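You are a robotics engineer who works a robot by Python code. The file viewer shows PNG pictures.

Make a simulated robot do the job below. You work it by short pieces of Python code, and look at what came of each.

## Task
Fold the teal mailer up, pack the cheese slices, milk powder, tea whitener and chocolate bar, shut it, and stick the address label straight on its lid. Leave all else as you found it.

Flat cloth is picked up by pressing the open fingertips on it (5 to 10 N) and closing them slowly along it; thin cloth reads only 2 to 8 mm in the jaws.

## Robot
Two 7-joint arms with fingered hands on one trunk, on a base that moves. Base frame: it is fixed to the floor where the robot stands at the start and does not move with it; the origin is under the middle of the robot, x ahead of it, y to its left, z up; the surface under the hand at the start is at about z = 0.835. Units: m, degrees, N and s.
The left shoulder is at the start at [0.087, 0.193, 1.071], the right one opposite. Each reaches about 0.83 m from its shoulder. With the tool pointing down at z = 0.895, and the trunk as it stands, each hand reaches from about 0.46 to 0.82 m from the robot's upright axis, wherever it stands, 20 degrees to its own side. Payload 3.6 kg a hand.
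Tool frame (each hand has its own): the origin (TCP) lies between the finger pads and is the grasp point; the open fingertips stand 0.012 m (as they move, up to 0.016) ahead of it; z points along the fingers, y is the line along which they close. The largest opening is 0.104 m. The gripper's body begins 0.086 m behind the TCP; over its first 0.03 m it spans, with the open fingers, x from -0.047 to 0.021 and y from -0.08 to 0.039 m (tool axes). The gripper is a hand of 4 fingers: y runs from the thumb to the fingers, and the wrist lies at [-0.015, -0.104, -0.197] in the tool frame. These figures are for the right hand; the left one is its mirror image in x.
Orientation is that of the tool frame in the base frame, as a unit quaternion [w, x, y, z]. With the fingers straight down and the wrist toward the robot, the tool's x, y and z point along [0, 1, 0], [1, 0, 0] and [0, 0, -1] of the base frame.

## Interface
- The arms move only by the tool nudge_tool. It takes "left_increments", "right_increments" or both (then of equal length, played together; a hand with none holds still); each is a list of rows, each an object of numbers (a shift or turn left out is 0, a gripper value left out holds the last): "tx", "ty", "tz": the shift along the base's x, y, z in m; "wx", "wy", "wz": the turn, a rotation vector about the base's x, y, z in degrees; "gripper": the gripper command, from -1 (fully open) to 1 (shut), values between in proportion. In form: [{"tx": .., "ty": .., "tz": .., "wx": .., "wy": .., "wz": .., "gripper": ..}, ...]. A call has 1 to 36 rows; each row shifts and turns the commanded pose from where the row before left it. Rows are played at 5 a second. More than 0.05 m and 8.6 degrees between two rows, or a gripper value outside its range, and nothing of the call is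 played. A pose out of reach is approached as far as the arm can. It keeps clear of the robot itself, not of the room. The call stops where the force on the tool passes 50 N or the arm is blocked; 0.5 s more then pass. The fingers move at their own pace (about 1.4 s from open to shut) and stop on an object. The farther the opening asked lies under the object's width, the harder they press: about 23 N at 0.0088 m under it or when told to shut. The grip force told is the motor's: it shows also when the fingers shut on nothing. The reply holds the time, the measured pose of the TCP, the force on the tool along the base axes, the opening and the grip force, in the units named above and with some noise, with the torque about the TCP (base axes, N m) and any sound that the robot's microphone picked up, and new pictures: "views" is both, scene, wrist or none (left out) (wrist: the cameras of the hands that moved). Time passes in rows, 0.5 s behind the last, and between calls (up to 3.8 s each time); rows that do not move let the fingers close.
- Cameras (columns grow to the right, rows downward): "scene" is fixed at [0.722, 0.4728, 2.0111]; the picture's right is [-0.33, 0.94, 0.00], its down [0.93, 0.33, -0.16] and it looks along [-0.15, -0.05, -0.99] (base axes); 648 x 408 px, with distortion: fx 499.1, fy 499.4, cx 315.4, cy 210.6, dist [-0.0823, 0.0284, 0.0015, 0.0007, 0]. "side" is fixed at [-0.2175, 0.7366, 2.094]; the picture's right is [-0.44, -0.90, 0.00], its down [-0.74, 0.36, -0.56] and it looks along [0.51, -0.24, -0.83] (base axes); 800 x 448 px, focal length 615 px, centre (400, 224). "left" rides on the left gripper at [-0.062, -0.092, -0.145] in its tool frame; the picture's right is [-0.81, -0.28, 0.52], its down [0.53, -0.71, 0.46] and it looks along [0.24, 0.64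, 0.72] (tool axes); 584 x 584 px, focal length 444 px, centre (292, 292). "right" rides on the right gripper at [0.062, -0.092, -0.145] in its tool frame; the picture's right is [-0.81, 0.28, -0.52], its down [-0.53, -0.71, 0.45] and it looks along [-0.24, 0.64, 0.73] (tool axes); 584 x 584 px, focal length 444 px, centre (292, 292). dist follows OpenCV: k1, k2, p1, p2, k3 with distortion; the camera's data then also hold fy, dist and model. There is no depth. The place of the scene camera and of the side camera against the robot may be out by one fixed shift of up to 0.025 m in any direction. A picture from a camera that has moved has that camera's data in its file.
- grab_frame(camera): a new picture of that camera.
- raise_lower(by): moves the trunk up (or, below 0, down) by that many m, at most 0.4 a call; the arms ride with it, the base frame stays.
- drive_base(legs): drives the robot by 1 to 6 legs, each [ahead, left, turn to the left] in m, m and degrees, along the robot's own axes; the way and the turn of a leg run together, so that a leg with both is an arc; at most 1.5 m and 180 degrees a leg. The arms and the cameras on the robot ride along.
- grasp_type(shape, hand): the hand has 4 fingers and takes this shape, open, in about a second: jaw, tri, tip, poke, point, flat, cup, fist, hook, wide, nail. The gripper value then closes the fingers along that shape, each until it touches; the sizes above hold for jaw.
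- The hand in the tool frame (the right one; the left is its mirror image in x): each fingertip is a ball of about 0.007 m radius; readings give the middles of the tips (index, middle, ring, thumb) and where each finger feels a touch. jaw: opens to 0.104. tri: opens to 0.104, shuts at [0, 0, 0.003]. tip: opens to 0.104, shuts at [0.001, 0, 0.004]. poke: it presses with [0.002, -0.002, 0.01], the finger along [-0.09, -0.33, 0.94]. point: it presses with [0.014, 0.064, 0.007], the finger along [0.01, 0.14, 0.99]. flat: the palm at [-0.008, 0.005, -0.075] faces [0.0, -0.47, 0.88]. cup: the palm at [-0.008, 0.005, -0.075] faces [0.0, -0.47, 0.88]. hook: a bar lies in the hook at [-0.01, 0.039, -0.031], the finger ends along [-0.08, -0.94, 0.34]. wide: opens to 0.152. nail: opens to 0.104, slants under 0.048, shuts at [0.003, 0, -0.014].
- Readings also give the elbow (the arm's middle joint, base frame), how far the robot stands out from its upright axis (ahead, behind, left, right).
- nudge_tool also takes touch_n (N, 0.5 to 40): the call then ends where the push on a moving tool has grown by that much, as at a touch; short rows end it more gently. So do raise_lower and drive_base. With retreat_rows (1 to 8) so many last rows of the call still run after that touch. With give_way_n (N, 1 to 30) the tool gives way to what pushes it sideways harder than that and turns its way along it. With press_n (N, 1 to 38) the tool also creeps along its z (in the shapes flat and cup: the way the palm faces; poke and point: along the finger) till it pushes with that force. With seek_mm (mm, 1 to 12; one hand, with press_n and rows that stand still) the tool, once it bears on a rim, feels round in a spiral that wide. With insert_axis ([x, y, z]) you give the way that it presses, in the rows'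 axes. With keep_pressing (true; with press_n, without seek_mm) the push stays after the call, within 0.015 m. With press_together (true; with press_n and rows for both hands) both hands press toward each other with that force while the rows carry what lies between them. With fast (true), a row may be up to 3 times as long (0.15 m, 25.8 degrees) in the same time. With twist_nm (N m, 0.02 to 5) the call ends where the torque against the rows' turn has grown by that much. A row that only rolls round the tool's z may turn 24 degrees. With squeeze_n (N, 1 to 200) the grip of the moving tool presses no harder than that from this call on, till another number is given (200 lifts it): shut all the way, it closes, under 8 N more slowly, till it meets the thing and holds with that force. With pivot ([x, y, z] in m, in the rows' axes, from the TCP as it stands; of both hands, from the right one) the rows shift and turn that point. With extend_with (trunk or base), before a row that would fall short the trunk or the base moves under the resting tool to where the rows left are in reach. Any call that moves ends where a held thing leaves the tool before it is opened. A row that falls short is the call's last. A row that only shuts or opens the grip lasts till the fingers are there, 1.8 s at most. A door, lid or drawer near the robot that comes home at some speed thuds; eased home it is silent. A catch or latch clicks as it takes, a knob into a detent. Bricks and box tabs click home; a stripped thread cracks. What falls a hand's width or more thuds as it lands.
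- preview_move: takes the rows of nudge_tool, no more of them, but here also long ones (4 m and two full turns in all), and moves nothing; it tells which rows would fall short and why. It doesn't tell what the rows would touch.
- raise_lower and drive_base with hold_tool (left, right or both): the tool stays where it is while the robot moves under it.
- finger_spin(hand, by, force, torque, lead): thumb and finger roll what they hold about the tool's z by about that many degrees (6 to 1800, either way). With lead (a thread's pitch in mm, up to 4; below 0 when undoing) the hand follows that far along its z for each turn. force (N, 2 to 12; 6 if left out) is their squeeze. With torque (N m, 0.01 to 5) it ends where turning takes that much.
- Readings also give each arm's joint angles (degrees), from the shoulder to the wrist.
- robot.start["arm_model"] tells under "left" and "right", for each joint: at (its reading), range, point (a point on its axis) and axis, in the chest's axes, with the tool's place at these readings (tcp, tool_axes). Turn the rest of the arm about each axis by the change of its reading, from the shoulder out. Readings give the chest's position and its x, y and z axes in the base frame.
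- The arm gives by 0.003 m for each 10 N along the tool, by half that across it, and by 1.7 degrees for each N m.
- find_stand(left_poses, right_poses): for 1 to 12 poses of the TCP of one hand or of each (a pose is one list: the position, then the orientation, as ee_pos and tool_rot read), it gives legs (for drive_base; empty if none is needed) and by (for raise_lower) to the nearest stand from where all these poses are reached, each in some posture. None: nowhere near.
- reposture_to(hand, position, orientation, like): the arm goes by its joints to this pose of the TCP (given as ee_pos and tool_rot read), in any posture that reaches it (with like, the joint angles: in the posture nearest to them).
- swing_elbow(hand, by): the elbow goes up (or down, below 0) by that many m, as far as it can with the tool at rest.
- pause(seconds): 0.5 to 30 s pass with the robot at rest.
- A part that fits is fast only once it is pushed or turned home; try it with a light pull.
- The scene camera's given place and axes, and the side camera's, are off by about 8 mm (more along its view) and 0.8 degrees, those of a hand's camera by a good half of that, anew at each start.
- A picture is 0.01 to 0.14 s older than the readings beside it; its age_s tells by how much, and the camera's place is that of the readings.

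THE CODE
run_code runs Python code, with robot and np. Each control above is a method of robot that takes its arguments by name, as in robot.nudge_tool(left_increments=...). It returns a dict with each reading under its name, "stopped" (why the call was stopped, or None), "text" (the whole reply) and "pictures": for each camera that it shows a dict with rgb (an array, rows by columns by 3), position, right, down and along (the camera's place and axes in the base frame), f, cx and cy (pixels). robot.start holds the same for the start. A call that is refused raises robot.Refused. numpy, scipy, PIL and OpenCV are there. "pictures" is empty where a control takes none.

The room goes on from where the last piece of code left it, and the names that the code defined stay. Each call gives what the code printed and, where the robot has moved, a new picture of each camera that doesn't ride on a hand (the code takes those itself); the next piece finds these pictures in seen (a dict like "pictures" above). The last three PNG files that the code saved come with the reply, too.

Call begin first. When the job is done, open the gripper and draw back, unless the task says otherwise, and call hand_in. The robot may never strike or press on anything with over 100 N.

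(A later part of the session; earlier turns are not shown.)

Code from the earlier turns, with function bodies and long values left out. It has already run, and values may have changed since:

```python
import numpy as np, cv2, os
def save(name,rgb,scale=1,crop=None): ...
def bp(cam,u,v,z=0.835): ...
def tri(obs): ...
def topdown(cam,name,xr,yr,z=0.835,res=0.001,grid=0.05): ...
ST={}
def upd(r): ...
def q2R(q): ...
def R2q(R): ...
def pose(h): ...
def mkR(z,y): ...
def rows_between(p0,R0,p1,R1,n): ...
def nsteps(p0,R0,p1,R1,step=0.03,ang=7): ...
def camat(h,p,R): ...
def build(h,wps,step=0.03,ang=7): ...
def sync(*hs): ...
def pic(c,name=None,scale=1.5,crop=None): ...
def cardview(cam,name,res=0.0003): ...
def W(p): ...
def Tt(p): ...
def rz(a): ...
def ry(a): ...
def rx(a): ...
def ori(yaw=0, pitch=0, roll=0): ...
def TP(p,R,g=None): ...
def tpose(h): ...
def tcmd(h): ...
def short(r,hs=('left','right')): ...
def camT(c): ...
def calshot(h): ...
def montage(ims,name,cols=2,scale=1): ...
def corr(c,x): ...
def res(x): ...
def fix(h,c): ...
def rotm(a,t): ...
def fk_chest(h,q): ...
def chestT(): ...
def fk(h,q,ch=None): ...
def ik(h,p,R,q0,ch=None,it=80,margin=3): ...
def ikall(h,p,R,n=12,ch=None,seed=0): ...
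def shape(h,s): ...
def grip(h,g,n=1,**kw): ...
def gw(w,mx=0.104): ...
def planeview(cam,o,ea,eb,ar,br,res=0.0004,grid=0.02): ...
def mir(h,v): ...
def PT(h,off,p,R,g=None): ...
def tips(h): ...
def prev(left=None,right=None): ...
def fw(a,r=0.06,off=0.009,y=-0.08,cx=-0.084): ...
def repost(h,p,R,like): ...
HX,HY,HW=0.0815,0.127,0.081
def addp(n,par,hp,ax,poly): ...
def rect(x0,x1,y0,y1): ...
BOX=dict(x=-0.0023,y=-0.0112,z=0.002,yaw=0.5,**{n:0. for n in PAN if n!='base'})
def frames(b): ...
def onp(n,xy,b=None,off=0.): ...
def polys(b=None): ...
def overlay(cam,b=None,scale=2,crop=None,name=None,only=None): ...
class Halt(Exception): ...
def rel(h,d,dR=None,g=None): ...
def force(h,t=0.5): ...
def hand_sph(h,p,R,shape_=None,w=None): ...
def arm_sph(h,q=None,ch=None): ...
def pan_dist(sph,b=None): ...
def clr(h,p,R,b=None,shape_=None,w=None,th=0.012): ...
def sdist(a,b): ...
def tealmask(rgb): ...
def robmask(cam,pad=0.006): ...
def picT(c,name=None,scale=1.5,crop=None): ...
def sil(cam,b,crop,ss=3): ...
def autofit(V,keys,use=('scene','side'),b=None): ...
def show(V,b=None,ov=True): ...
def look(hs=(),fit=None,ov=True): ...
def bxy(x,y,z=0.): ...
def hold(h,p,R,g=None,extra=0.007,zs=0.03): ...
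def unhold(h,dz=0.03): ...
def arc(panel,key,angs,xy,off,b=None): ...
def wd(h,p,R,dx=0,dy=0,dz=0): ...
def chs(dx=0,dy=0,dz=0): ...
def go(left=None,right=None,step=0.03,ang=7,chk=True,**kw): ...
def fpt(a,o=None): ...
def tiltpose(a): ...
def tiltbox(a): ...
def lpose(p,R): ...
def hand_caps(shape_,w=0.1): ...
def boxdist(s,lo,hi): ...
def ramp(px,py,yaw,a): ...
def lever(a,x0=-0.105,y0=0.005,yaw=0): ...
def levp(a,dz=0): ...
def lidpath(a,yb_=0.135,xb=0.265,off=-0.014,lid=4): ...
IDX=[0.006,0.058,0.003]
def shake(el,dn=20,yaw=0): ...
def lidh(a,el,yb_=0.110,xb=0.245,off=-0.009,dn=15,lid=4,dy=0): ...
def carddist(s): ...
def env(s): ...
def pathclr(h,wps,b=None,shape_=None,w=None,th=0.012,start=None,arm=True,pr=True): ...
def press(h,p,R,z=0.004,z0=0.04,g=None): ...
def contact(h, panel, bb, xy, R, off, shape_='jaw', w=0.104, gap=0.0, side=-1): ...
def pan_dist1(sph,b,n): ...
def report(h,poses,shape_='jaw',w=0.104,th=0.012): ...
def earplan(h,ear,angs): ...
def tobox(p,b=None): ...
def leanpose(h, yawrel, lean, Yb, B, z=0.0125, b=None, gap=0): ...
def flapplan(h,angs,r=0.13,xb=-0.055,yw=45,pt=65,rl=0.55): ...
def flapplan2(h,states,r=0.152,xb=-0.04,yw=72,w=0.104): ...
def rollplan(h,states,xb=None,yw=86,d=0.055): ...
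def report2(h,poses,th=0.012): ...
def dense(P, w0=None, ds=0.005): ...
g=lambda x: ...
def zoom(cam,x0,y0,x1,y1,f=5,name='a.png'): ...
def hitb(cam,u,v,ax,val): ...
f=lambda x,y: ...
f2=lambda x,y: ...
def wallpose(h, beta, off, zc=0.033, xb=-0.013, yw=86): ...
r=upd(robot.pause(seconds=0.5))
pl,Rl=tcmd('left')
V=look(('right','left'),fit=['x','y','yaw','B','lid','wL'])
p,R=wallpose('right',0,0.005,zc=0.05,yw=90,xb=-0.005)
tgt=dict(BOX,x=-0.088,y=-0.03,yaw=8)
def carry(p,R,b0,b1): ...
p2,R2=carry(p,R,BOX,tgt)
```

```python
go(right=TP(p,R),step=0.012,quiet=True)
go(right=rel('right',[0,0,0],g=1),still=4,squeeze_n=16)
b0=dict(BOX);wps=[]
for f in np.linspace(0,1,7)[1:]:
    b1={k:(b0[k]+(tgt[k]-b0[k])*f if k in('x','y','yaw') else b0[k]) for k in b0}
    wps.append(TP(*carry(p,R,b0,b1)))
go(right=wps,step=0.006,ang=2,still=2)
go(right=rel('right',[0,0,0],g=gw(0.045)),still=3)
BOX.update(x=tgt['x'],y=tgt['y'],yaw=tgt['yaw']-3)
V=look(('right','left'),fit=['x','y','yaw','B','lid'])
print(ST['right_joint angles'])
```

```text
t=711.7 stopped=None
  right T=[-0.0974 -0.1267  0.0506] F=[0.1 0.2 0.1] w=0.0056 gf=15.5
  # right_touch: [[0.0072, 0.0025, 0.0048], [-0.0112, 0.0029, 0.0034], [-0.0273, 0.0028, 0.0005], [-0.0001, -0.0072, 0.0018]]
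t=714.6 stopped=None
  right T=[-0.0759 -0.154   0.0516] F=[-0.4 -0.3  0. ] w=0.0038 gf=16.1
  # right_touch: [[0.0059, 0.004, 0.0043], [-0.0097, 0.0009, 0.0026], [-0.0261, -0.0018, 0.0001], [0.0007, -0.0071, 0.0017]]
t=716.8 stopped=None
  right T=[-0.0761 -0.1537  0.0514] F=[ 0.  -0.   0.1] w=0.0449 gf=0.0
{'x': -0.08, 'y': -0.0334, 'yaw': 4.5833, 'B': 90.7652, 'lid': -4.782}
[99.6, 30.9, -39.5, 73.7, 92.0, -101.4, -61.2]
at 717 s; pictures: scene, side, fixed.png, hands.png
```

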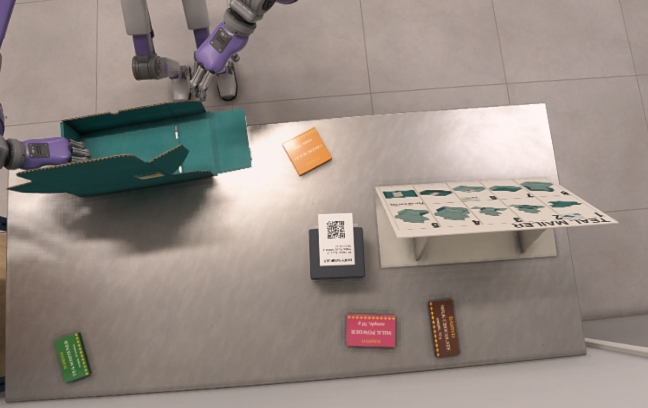

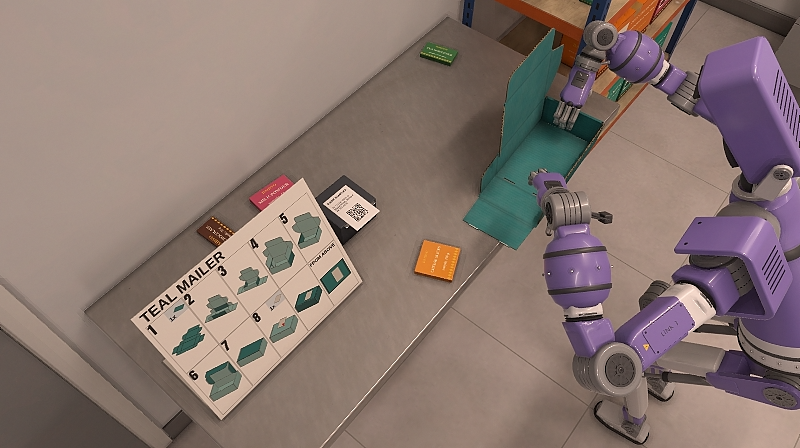

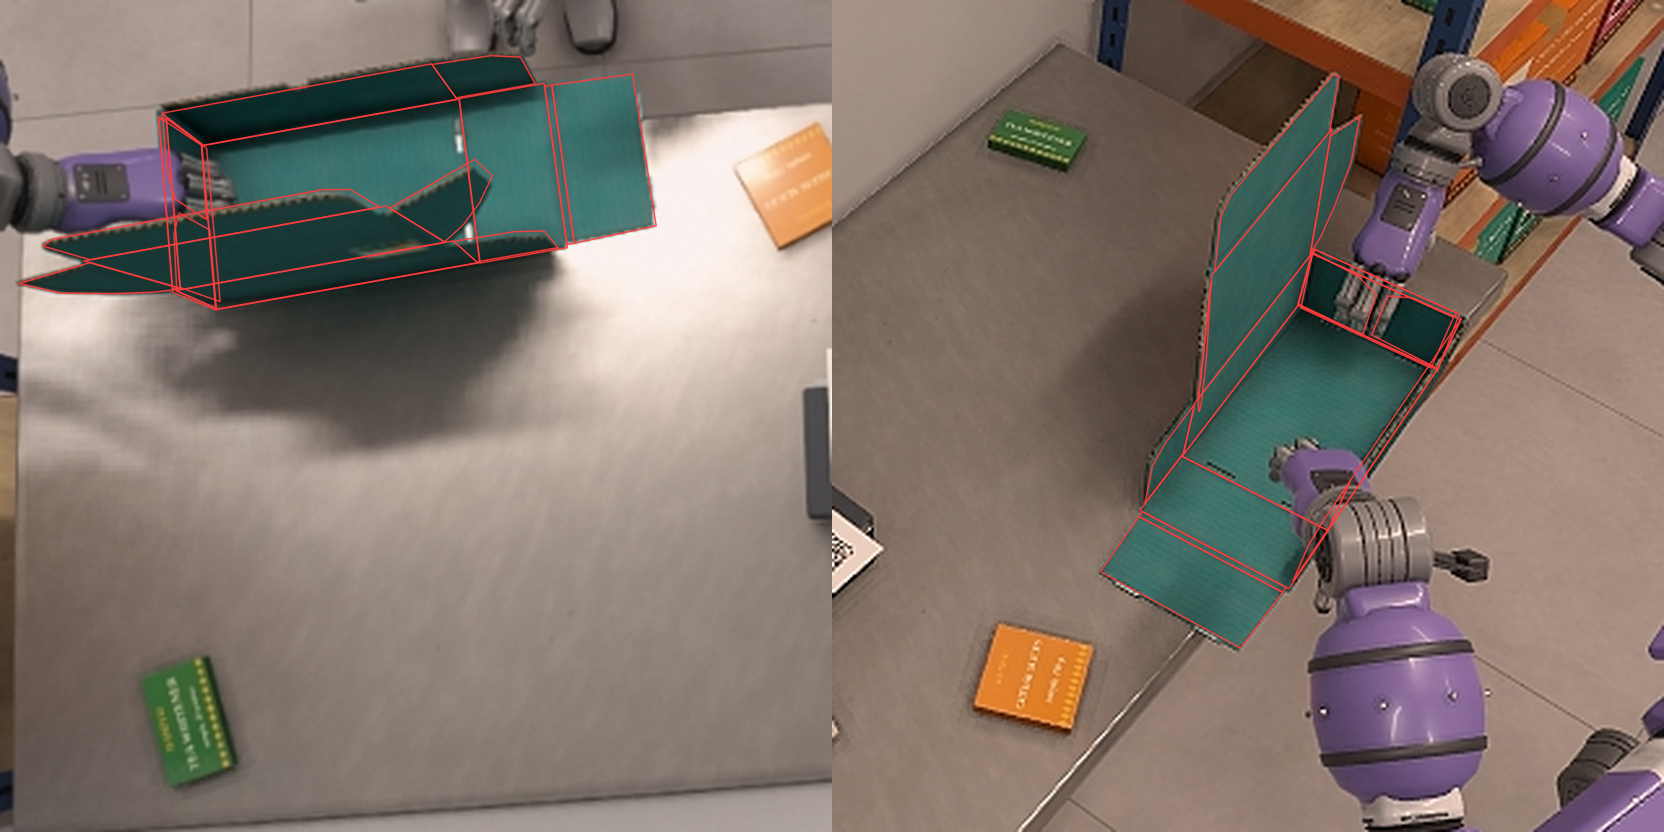

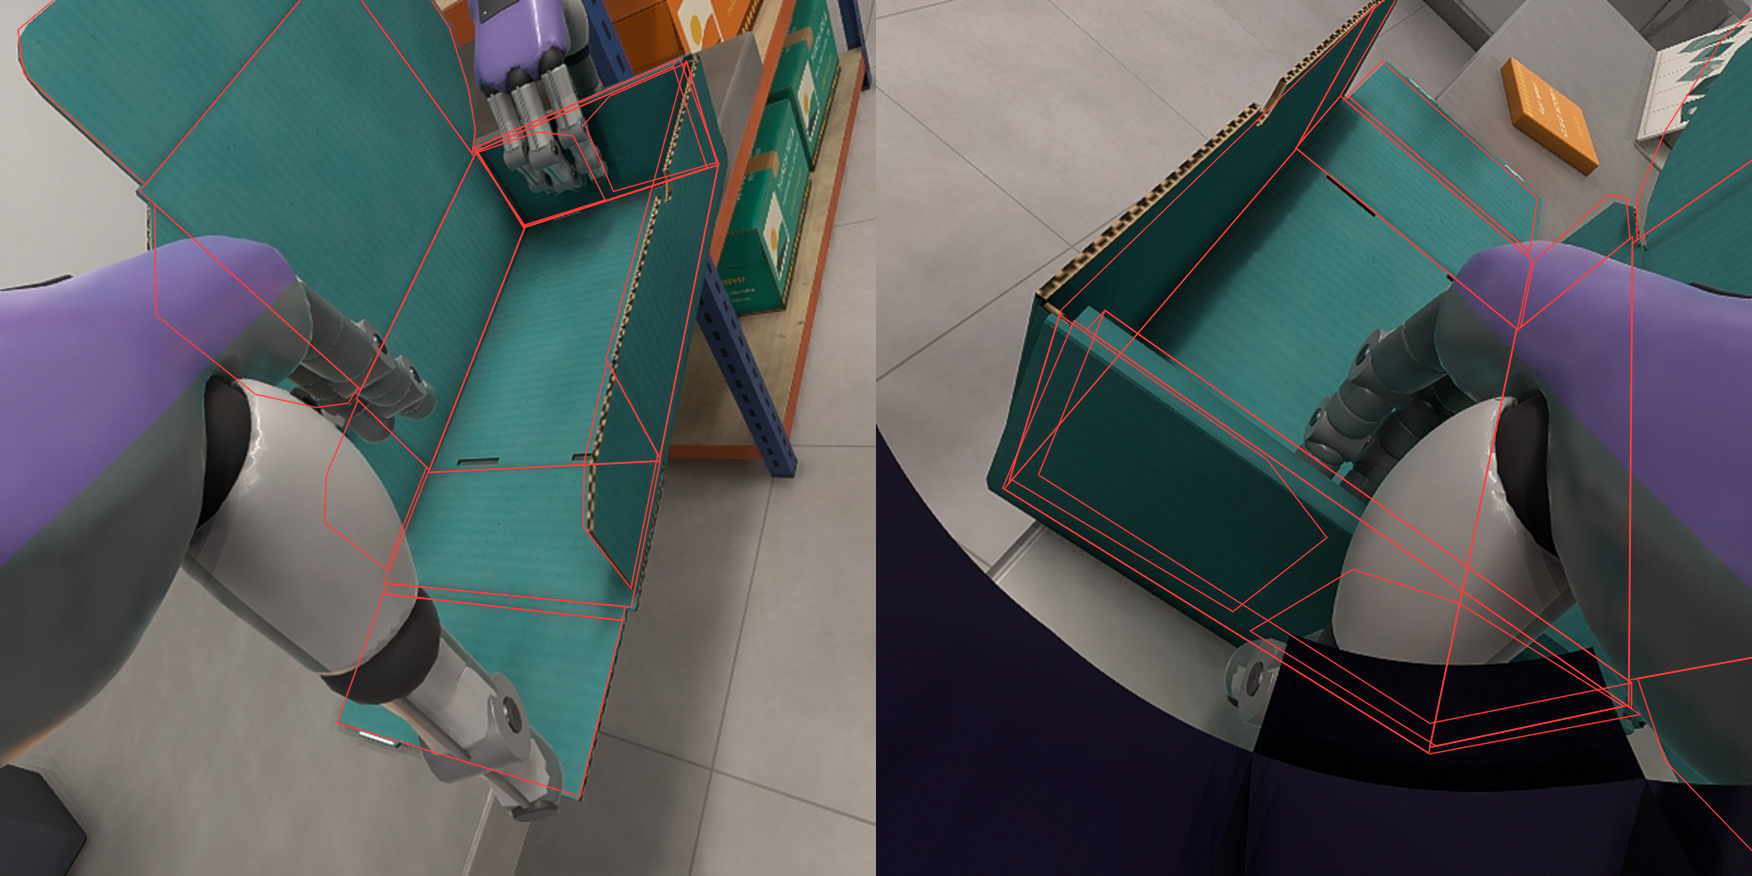

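```python
BOX['F']=86
yb=BOX['yaw'];ex=rz(yb).apply([1,0,0]);ey=rz(yb).apply([0,1,0])
Rh=ori(yb+62);ph=bxy(-0.004,-0.046,0.1);pc,Rc=tcmd('right')
w=[TP([pc[0],pc[1],0.105],Rc),TP([ph[0],ph[1],0.11],Rh,-1)]
pathclr('right',w,th=0.025,w=0.045);print(clr('right',[ph[0],ph[1],0.012],Rh,w=0.104,th=0.025),clr('right',[ph[0],ph[1],0.06],Rh,w=0.104,th=0.025))
go(right=w,step=0.02,still=3,quiet=True,squeeze_n=200)
go(right=TP([ph[0],ph[1],0.025],Rh),step=0.02,quiet=True)
go(right=TP([ph[0],ph[1],0.002],Rh),step=0.006,still=2)
print(tobox(tips('right')).round(3),ST['right_joint angles'])
# wing push plan with the backs of the left fingertips
WP=[]
for a,l in((27,-5),(15,-10),(5,-15),(-5,-20),(-12,-25)):
    bb=dict(BOX,wL=a,lid=l);R=ori(yb-20,25)
    WP.append(((a,l),contact('left','wL',bb,(0.238,0.172),R,IDX,side=1),R,bb))
report('left',WP,th=0.03)
```

```text
right [{'eFR': 17, 'eBR': 17, 'sR': 14, 'tR': 15, 'iR': 18}, {'eFR': 23, 'sR': 11, 'tR': 11, 'iR': 11}]
{'base': -1, 'B': 19, 'eFR': 18, 'sR': 20, 'tR': 19, 'iR': 13, 'table': 1} {'B': 18, 'lid': 19, 'eFR': 18, 'sR': 20, 'tR': 15, 'iR': 13}
  !! right off by [0.0019 0.0023 0.0105], 1.7 deg
t=723.1 stopped=None
  right T=[-0.0784 -0.0773  0.0125] F=[-2.1 -3.1 17.3] w=0.0955 gf=0.1
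  # right_touch: [-, [-0.0078, 0.0612, 0.0112], -, [0.0007, -0.0604, 0.0071]]
[[ 0.02   0.009  0.009]
 [ 0.035  0.003  0.009]
 [ 0.05  -0.005  0.011]
 [-0.03  -0.097  0.008]] [92.2, 33.8, -47.2, 94.8, 76.6, -76.8, -20.6]
(27, -5) [-0.11  0.14  0.14] {'wL': 0} {} 0.283
(15, -10) [-0.083  0.156  0.141] {'wL': 0} {} 0.311
(5, -15) [-0.066  0.163  0.14 ] {'wL': 0} {} 0.329
(-5, -20) [-0.047  0.167  0.135] {'wL': 0} {} 0.347
(-12, -25) [-0.033  0.168  0.13 ] {'wL': 0} {} 0.36
at 723 s; pictures: scene, side
```

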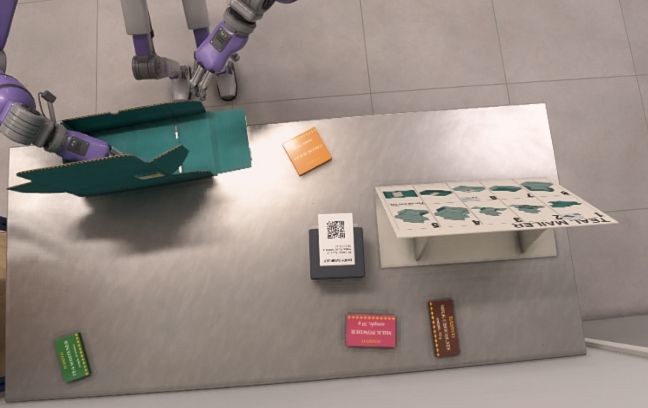

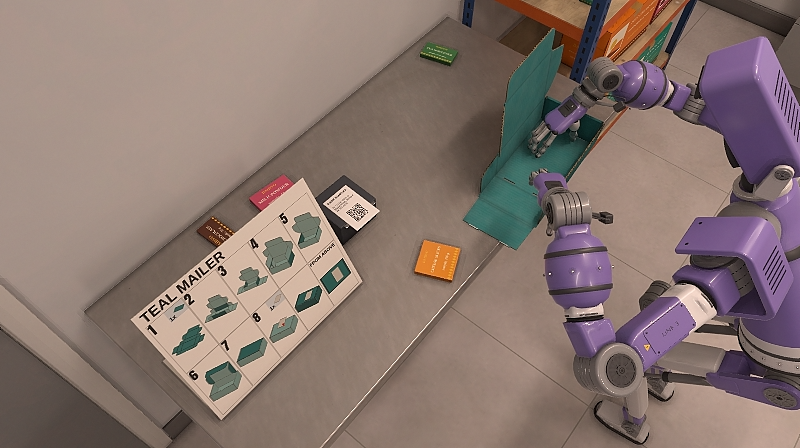

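```python
EF=earplan('left','eFL',np.linspace(0,126,11));report('left',EF)
b_=dict(BOX);BOX['eFL']=90
EB=earplan('left','eBL',np.linspace(0,130,11));report('left',EB)
BOX.update(b_)
a,p0,R0,_=EF[0];pc,Rc=tcmd('left')
wps=[TP(p0-ex*0.025+[0,0,0.09],R0),TP(p0-ex*0.015,R0)]
pathclr('left',wps,th=0.03)
prev(left=wps+[TP(p,R) for a,p,R,bb in EF]);print(ST['left_joint angles'])
```

```text
0.0 [-0.252  0.165  0.023] {'eFL': 0} {} 0.25
12.6 [-0.238  0.176  0.024] {'eFL': 0} {} 0.275
25.2 [-0.221  0.183  0.025] {'eFL': 0} {} 0.301
37.8 [-0.203  0.185  0.026] {'eFL': 0} {} 0.328
50.4 [-0.185  0.183  0.027] {'eFL': 0} {} 0.352
63.0 [-0.168  0.178  0.027] {'eFL': 0} {} 0.376
75.6 [-0.151  0.172  0.028] {'eFL': 0} {} 0.405
88.2 [-0.136  0.162  0.029] {'eFL': 0} {} 0.431
100.8 [-0.125  0.153  0.029] {'eFL': 0} {} 0.454
113.39999999999999 [-0.115  0.141  0.029] {'eFL': 0} {} 0.475
126.0 [-0.109  0.129  0.029] {'eFL': 0} {} 0.491
0.0 [-0.064  0.155  0.047] {'eBL': 0} {} 0.392
13.0 [-0.076  0.162  0.045] {'eBL': 0} {} 0.394
26.0 [-0.088  0.165  0.043] {'eBL': 0} {} 0.395
39.0 [-0.098  0.165  0.041] {'eBL': 0} {} 0.395
52.0 [-0.106  0.163  0.039] {'eBL': 0} {} 0.395
65.0 [-0.111  0.158  0.038] {'eBL': 0} {} 0.394
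78.0 [-0.114  0.151  0.036] {'eBL': 0} {} 0.393
91.0 [-0.115  0.144  0.034] {'eBL': 0} {} 0.393
104.0 [-0.112  0.135  0.033] {'eBL': 0} {} 0.394
117.0 [-0.106  0.124  0.031] {'eBL': 0} {} 0.398
130.0 [-0.1    0.114  0.03 ] {'eBL': 0} {} 0.402
left [{}, {'eFL': 15, 'sL': 29}]
left hand would fall short: row 2, 3, 4 (row 2: joint 4 at its end (1 is at the shoulder); short by 0.008 m and 0.0 degrees; another posture of the arm reaches the last pose; with extend_with the robot looks for a place from which the rows are in reach)
[81.3, 78.0, -20.3, 124.1, 104.1, -70.3, -6.4]
at 726 s; pictures: scene, side
```

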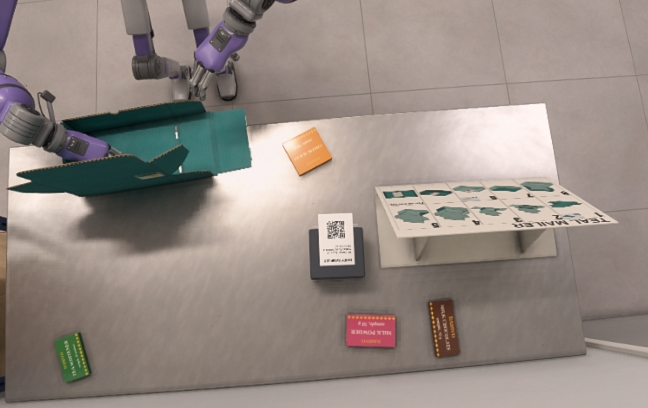

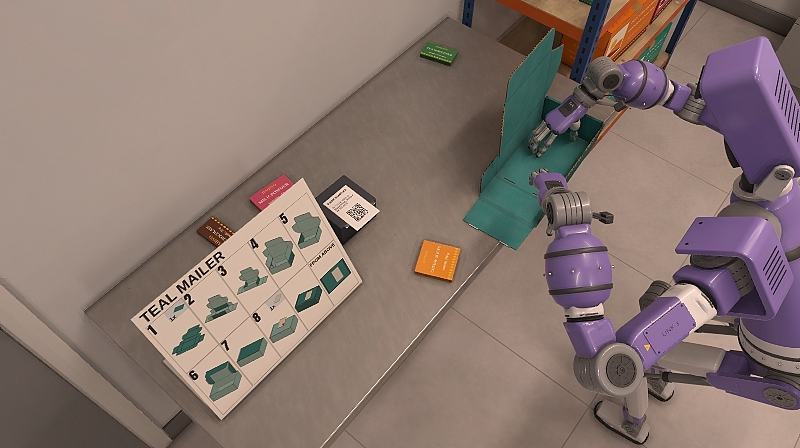

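```python
def earplanF(h,ear,angs,y0=68):
    s=1 if h=='left' else -1;out=[];yb=BOX['yaw']
    for a in angs:
        bb=dict(BOX);bb[ear]=a
        R=ori(yb-s*np.interp(a,[0,60,125],[y0,78,106]),3);xy=(-HX-0.024,s*(0.125+np.interp(a,[0,60,125],[0.040,0.036,0.044])))
        out.append((a,contact(h,ear,bb,xy,R,IDX),R,bb))
    return out
EF=earplanF('left','eFL',np.linspace(0,128,11));report('left',EF[::2])
for a,p,R,bb in EF[::2]:
    Rp,t=frames(bb)['eFL'];s=hand_sph('left',p,R,'jaw',0.104);d=pan_dist(s,bb)['eFL'];print(a,((s[d[1],:3]-t)@Rp).round(3))
a,p0,R0,_=EF[0]
wps=[TP([-0.225,0.21,0.12],R0),TP(p0-ex*0.014+[0,0.01,0.06],R0),TP(p0-ex*0.012,R0)]
pathclr('left',wps,th=0.03)
prev(left=wps+[TP(p,R) for a,p,R,bb in EF])
```

```text
0.0 [-0.243  0.175  0.023] {'eFL': 0} {} 0.293
25.6 [-0.213  0.191  0.025] {'eFL': 0} {} 0.335
51.2 [-0.179  0.189  0.027] {'eFL': 0} {} 0.375
76.80000000000001 [-0.146  0.173  0.028] {'eFL': 0} {} 0.419
102.4 [-0.122  0.151  0.029] {'eFL': 0} {} 0.459
128.0 [-0.111  0.128  0.029] {'eFL': 0} {} 0.485
0.0 [-0.143  0.182 -0.01 ]
25.6 [-0.118  0.185 -0.01 ]
51.2 [-0.118  0.193 -0.01 ]
76.80000000000001 [-0.118  0.199 -0.01 ]
102.4 [-0.121  0.166 -0.01 ]
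128.0 [-0.121  0.17  -0.01 ]
left [{}, {'eFL': 16}, {'eFL': 11, 'sL': 27}]
every row is in reach
at 728 s; pictures: scene, side
```

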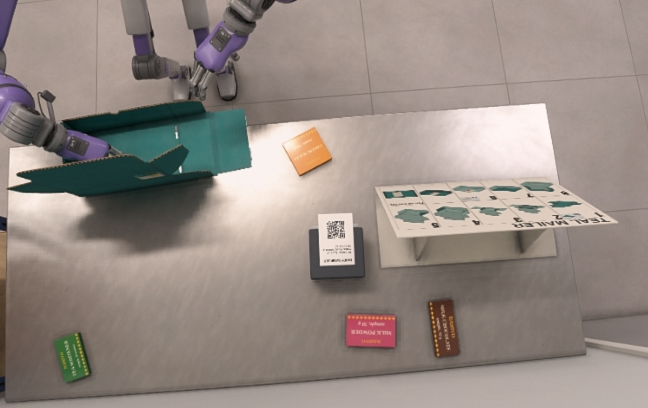

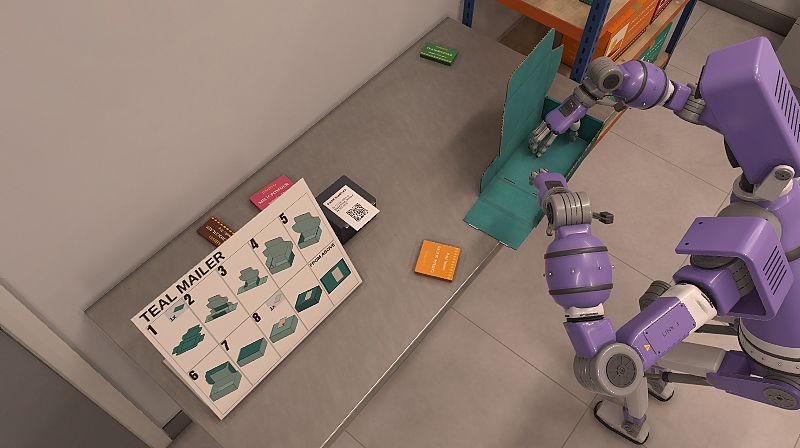

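```python
go(left=wps,step=0.025,quiet=True)
go(left=[TP(p,R) for a,p,R,bb in EF[:5]],step=0.008,still=2)
BOX['eFL']=51
V=look(('right','left'))
```

```text
t=737.5 stopped=None
  left T=[-0.1817  0.1884  0.026 ] F=[-0.6  0.7 -0.3] w=0.1029 gf=0.0
  # left_touch: [-, -, [0.0322, 0.0677, -0.0165], -]
  # right_touch: [-, [-0.0083, 0.0618, 0.0113], -, [0.0039, -0.063, 0.0088]]
at 740 s; pictures: scene, side, fixed.png, hands.png
```

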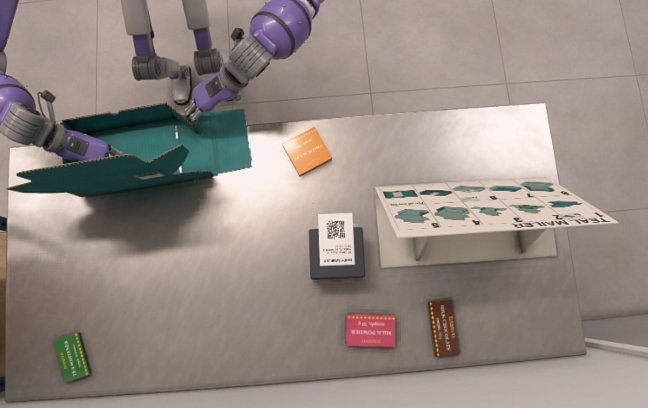

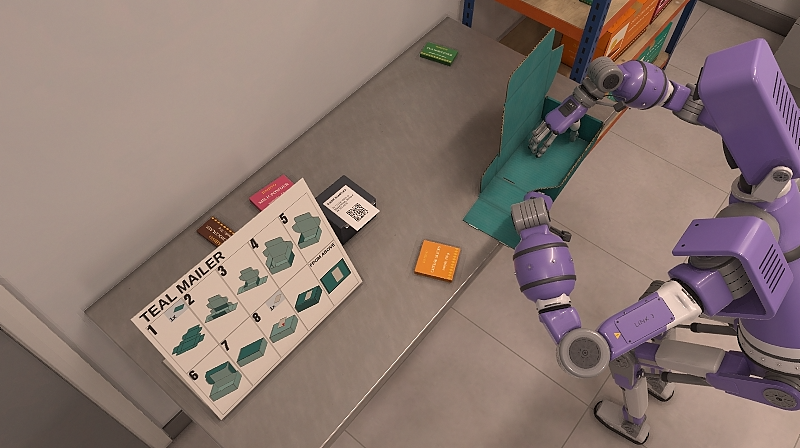

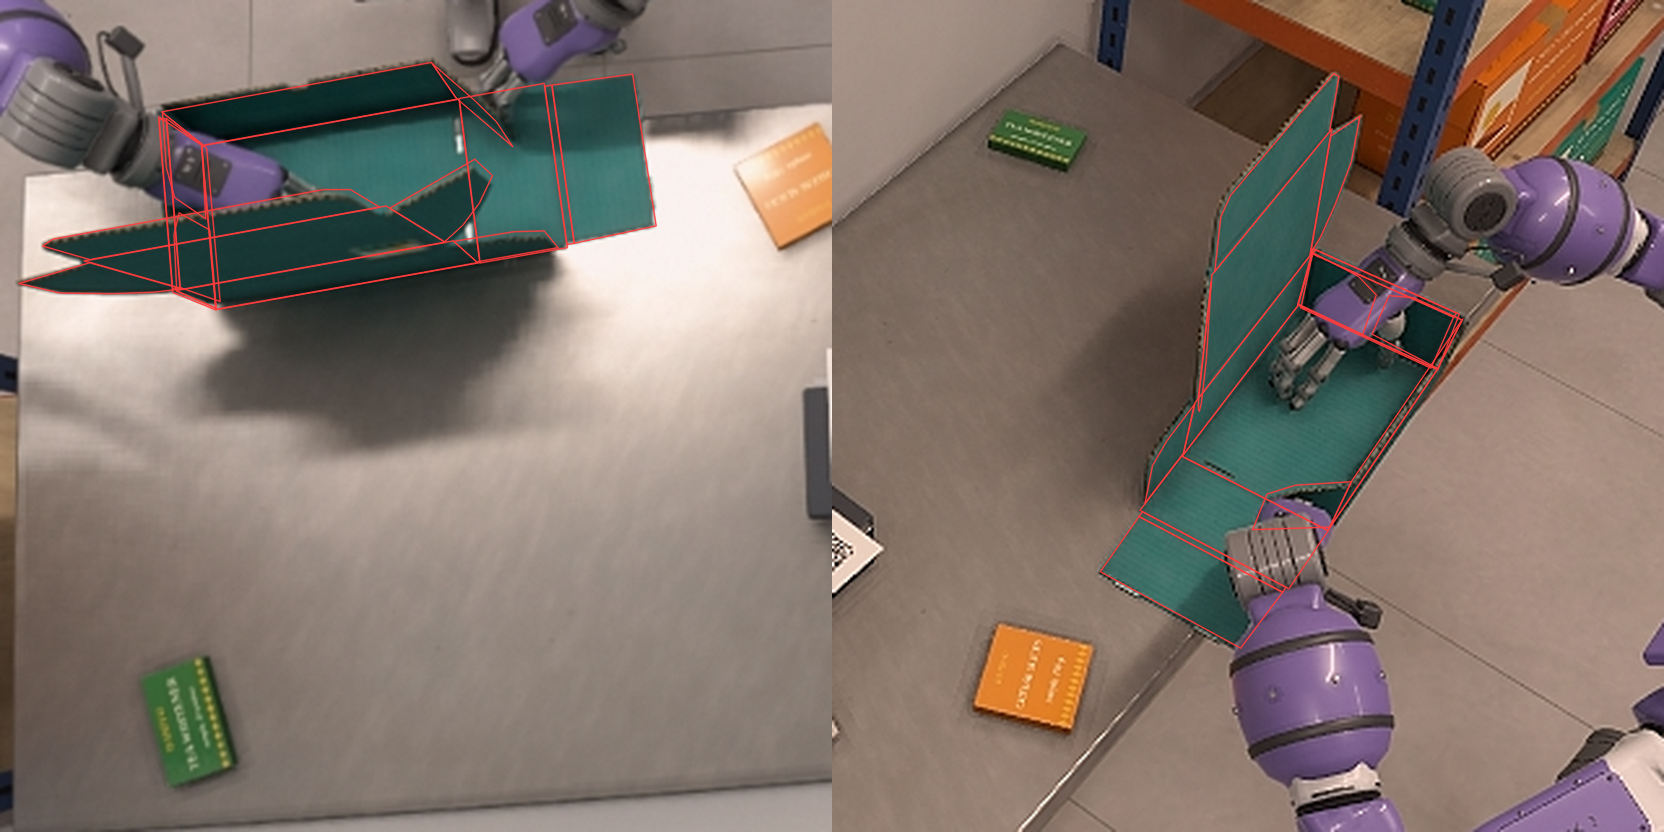

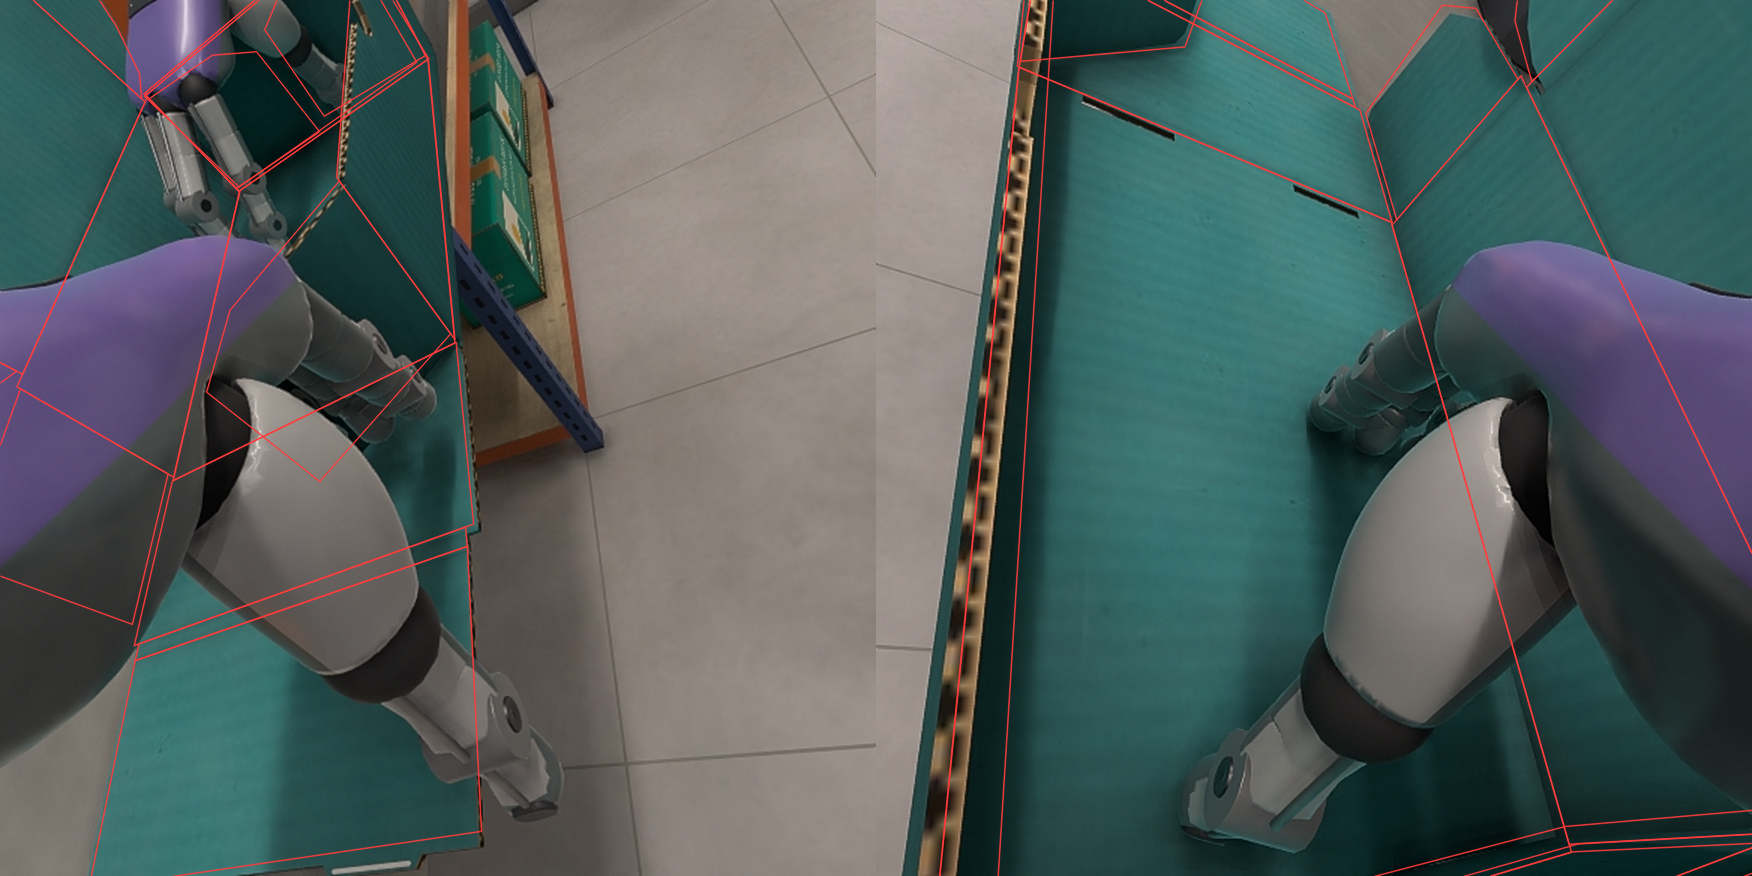

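```python
go(left=[TP(p,R) for a,p,R,bb in EF[5:]],step=0.008,still=3)
im=robot.grab_frame(camera='right')['pictures']['right']['rgb']
go(left=[TP(p,R) for a,p,R,bb in EF[9:5:-1]],step=0.012,quiet=True)
go(left=rel('left',ey*0.025),still=2)
BOX['eFL']=90
V=look(('right','left'));save('a.png',im)
```

```text
t=746.0 stopped=None
  left T=[-0.1129  0.1291  0.0305] F=[ 0.2  1.3 -0.1] w=0.1030 gf=0.1
  # left_touch: [-, [0.0085, 0.073, -0.011], -, -]
  # right_touch: [-, [-0.0084, 0.0619, 0.0114], -, [0.0041, -0.0621, 0.0083]]
t=750.6 stopped=None
  left T=[-0.1483  0.1977  0.0297] F=[-0.7  0.8  0.2] w=0.1027 gf=0.1
  # right_touch: [-, [-0.008, 0.0619, 0.0108], -, [0.004, -0.0621, 0.009]]
at 753 s; pictures: scene, side, fixed.png, hands.png, a.png
```

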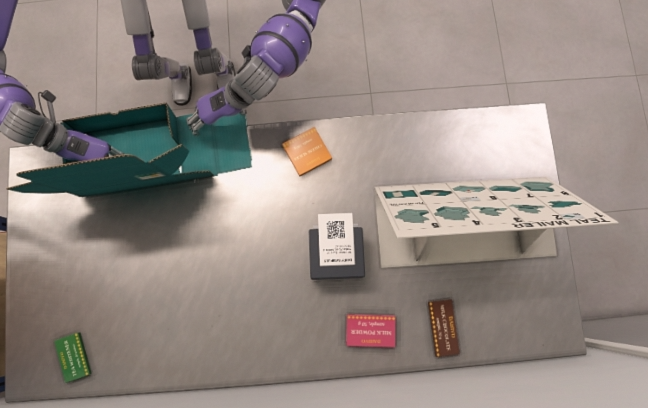

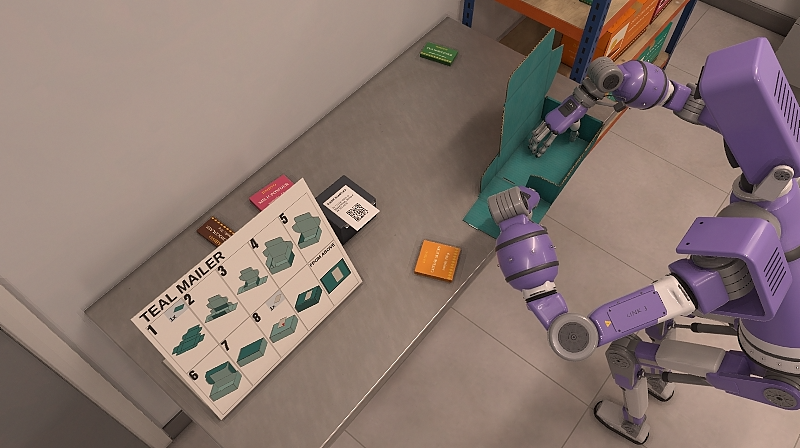

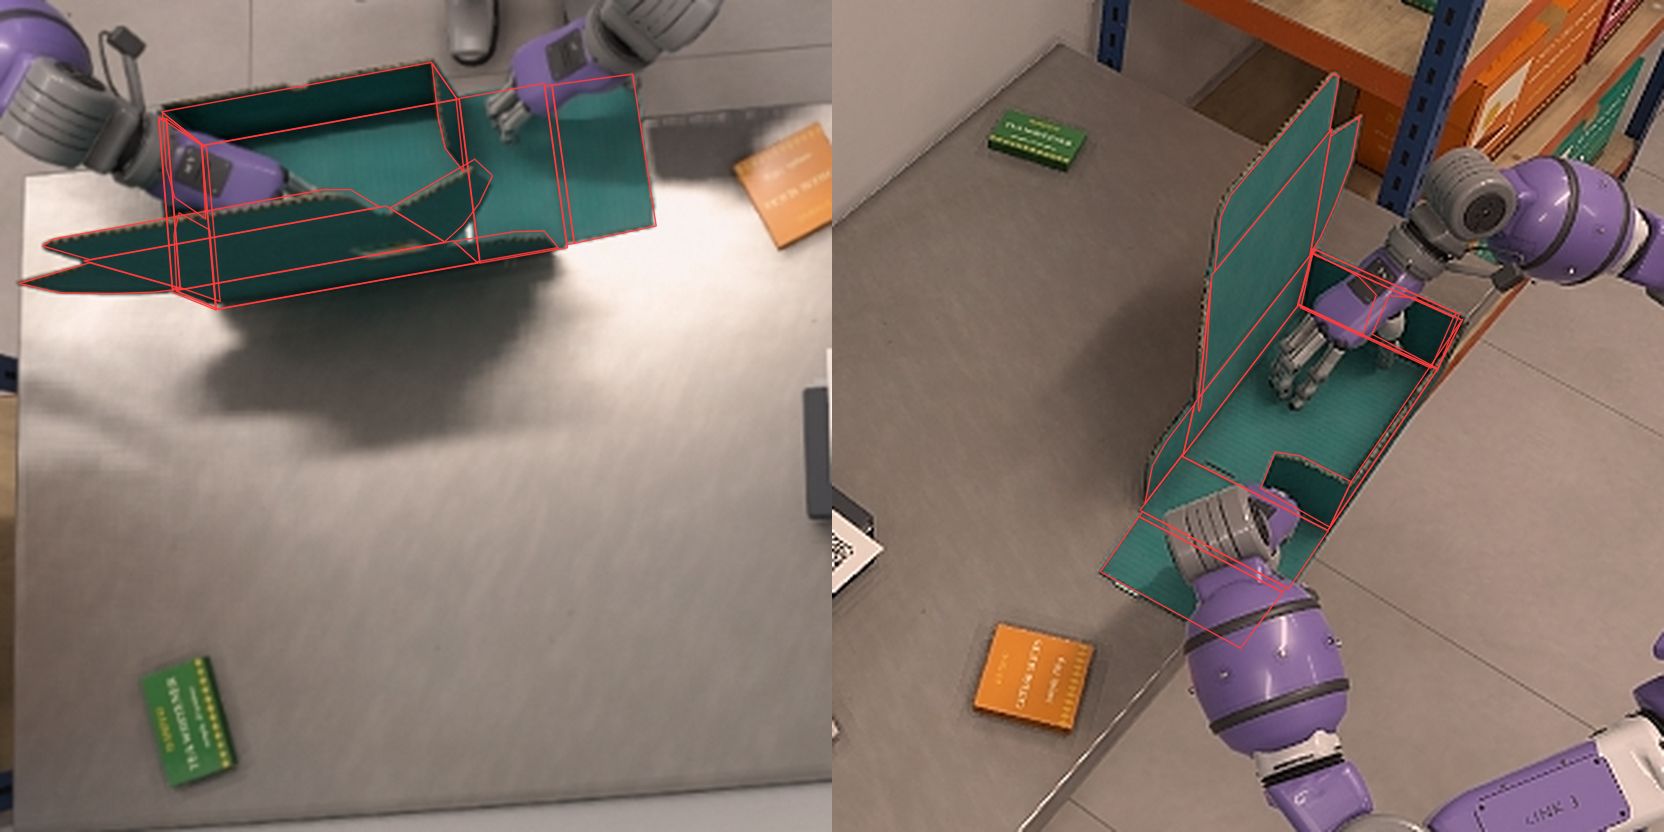

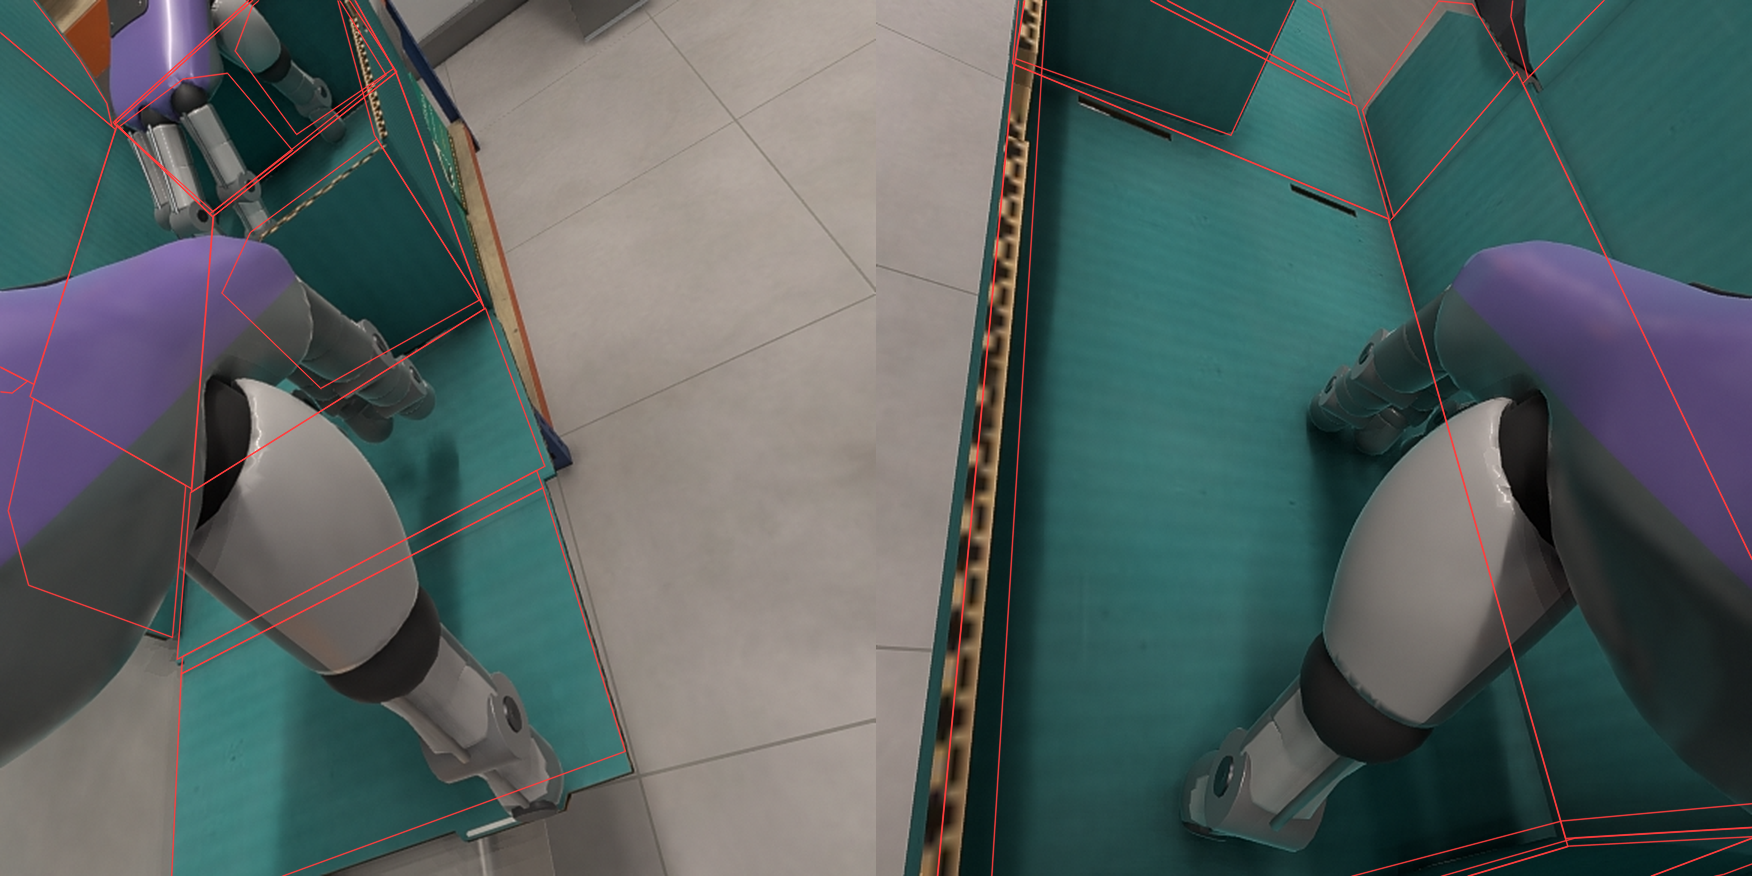

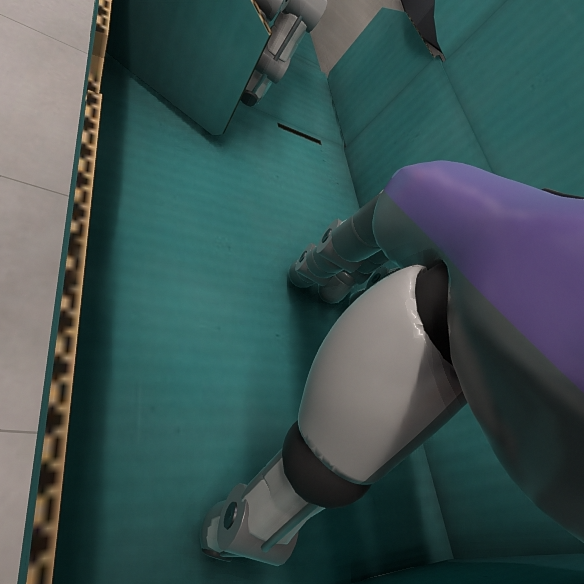

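```python
EB=earplan('left','eBL',np.linspace(0,132,11))
a,p0,R0,_=EB[0];pc,Rc=tcmd('left')
wps=[TP(pc+[-0.01,0.02,0.025],Rc),TP(p0-ex*0.04+ey*0.062+[0,0,0.025],R0),TP(p0+ex*0.012+ey*0.056+[0,0,0.02],R0),TP(p0+ex*0.012,R0)]
r=pathclr('left',wps,th=0.025)
if all(v>5 for d in r for v in d.values()):
    go(left=wps,step=0.025,quiet=True)
    r=go(left=[TP(p,R) for a,p,R,bb in EB[:4]],step=0.005,still=2,touch_n=3.5)
    BOX['eBL']=39
    V=look(('right','left'))
```

```text
left [{'iL': 21}, {}, {}, {'eBL': 12, 'sL': 23, 'table': 19}]
t=763.9 stopped=None
  left T=[-0.0997  0.166   0.0427] F=[0.6 0.7 0.2] w=0.1011 gf=0.1
  # left_touch: [[-0.011, 0.0459, 0.0078], -, -, -]
  # right_touch: [-, [-0.0087, 0.0618, 0.0106], -, [0.0036, -0.0628, 0.0075]]
at 766 s; pictures: scene, side, fixed.png, hands.png
```

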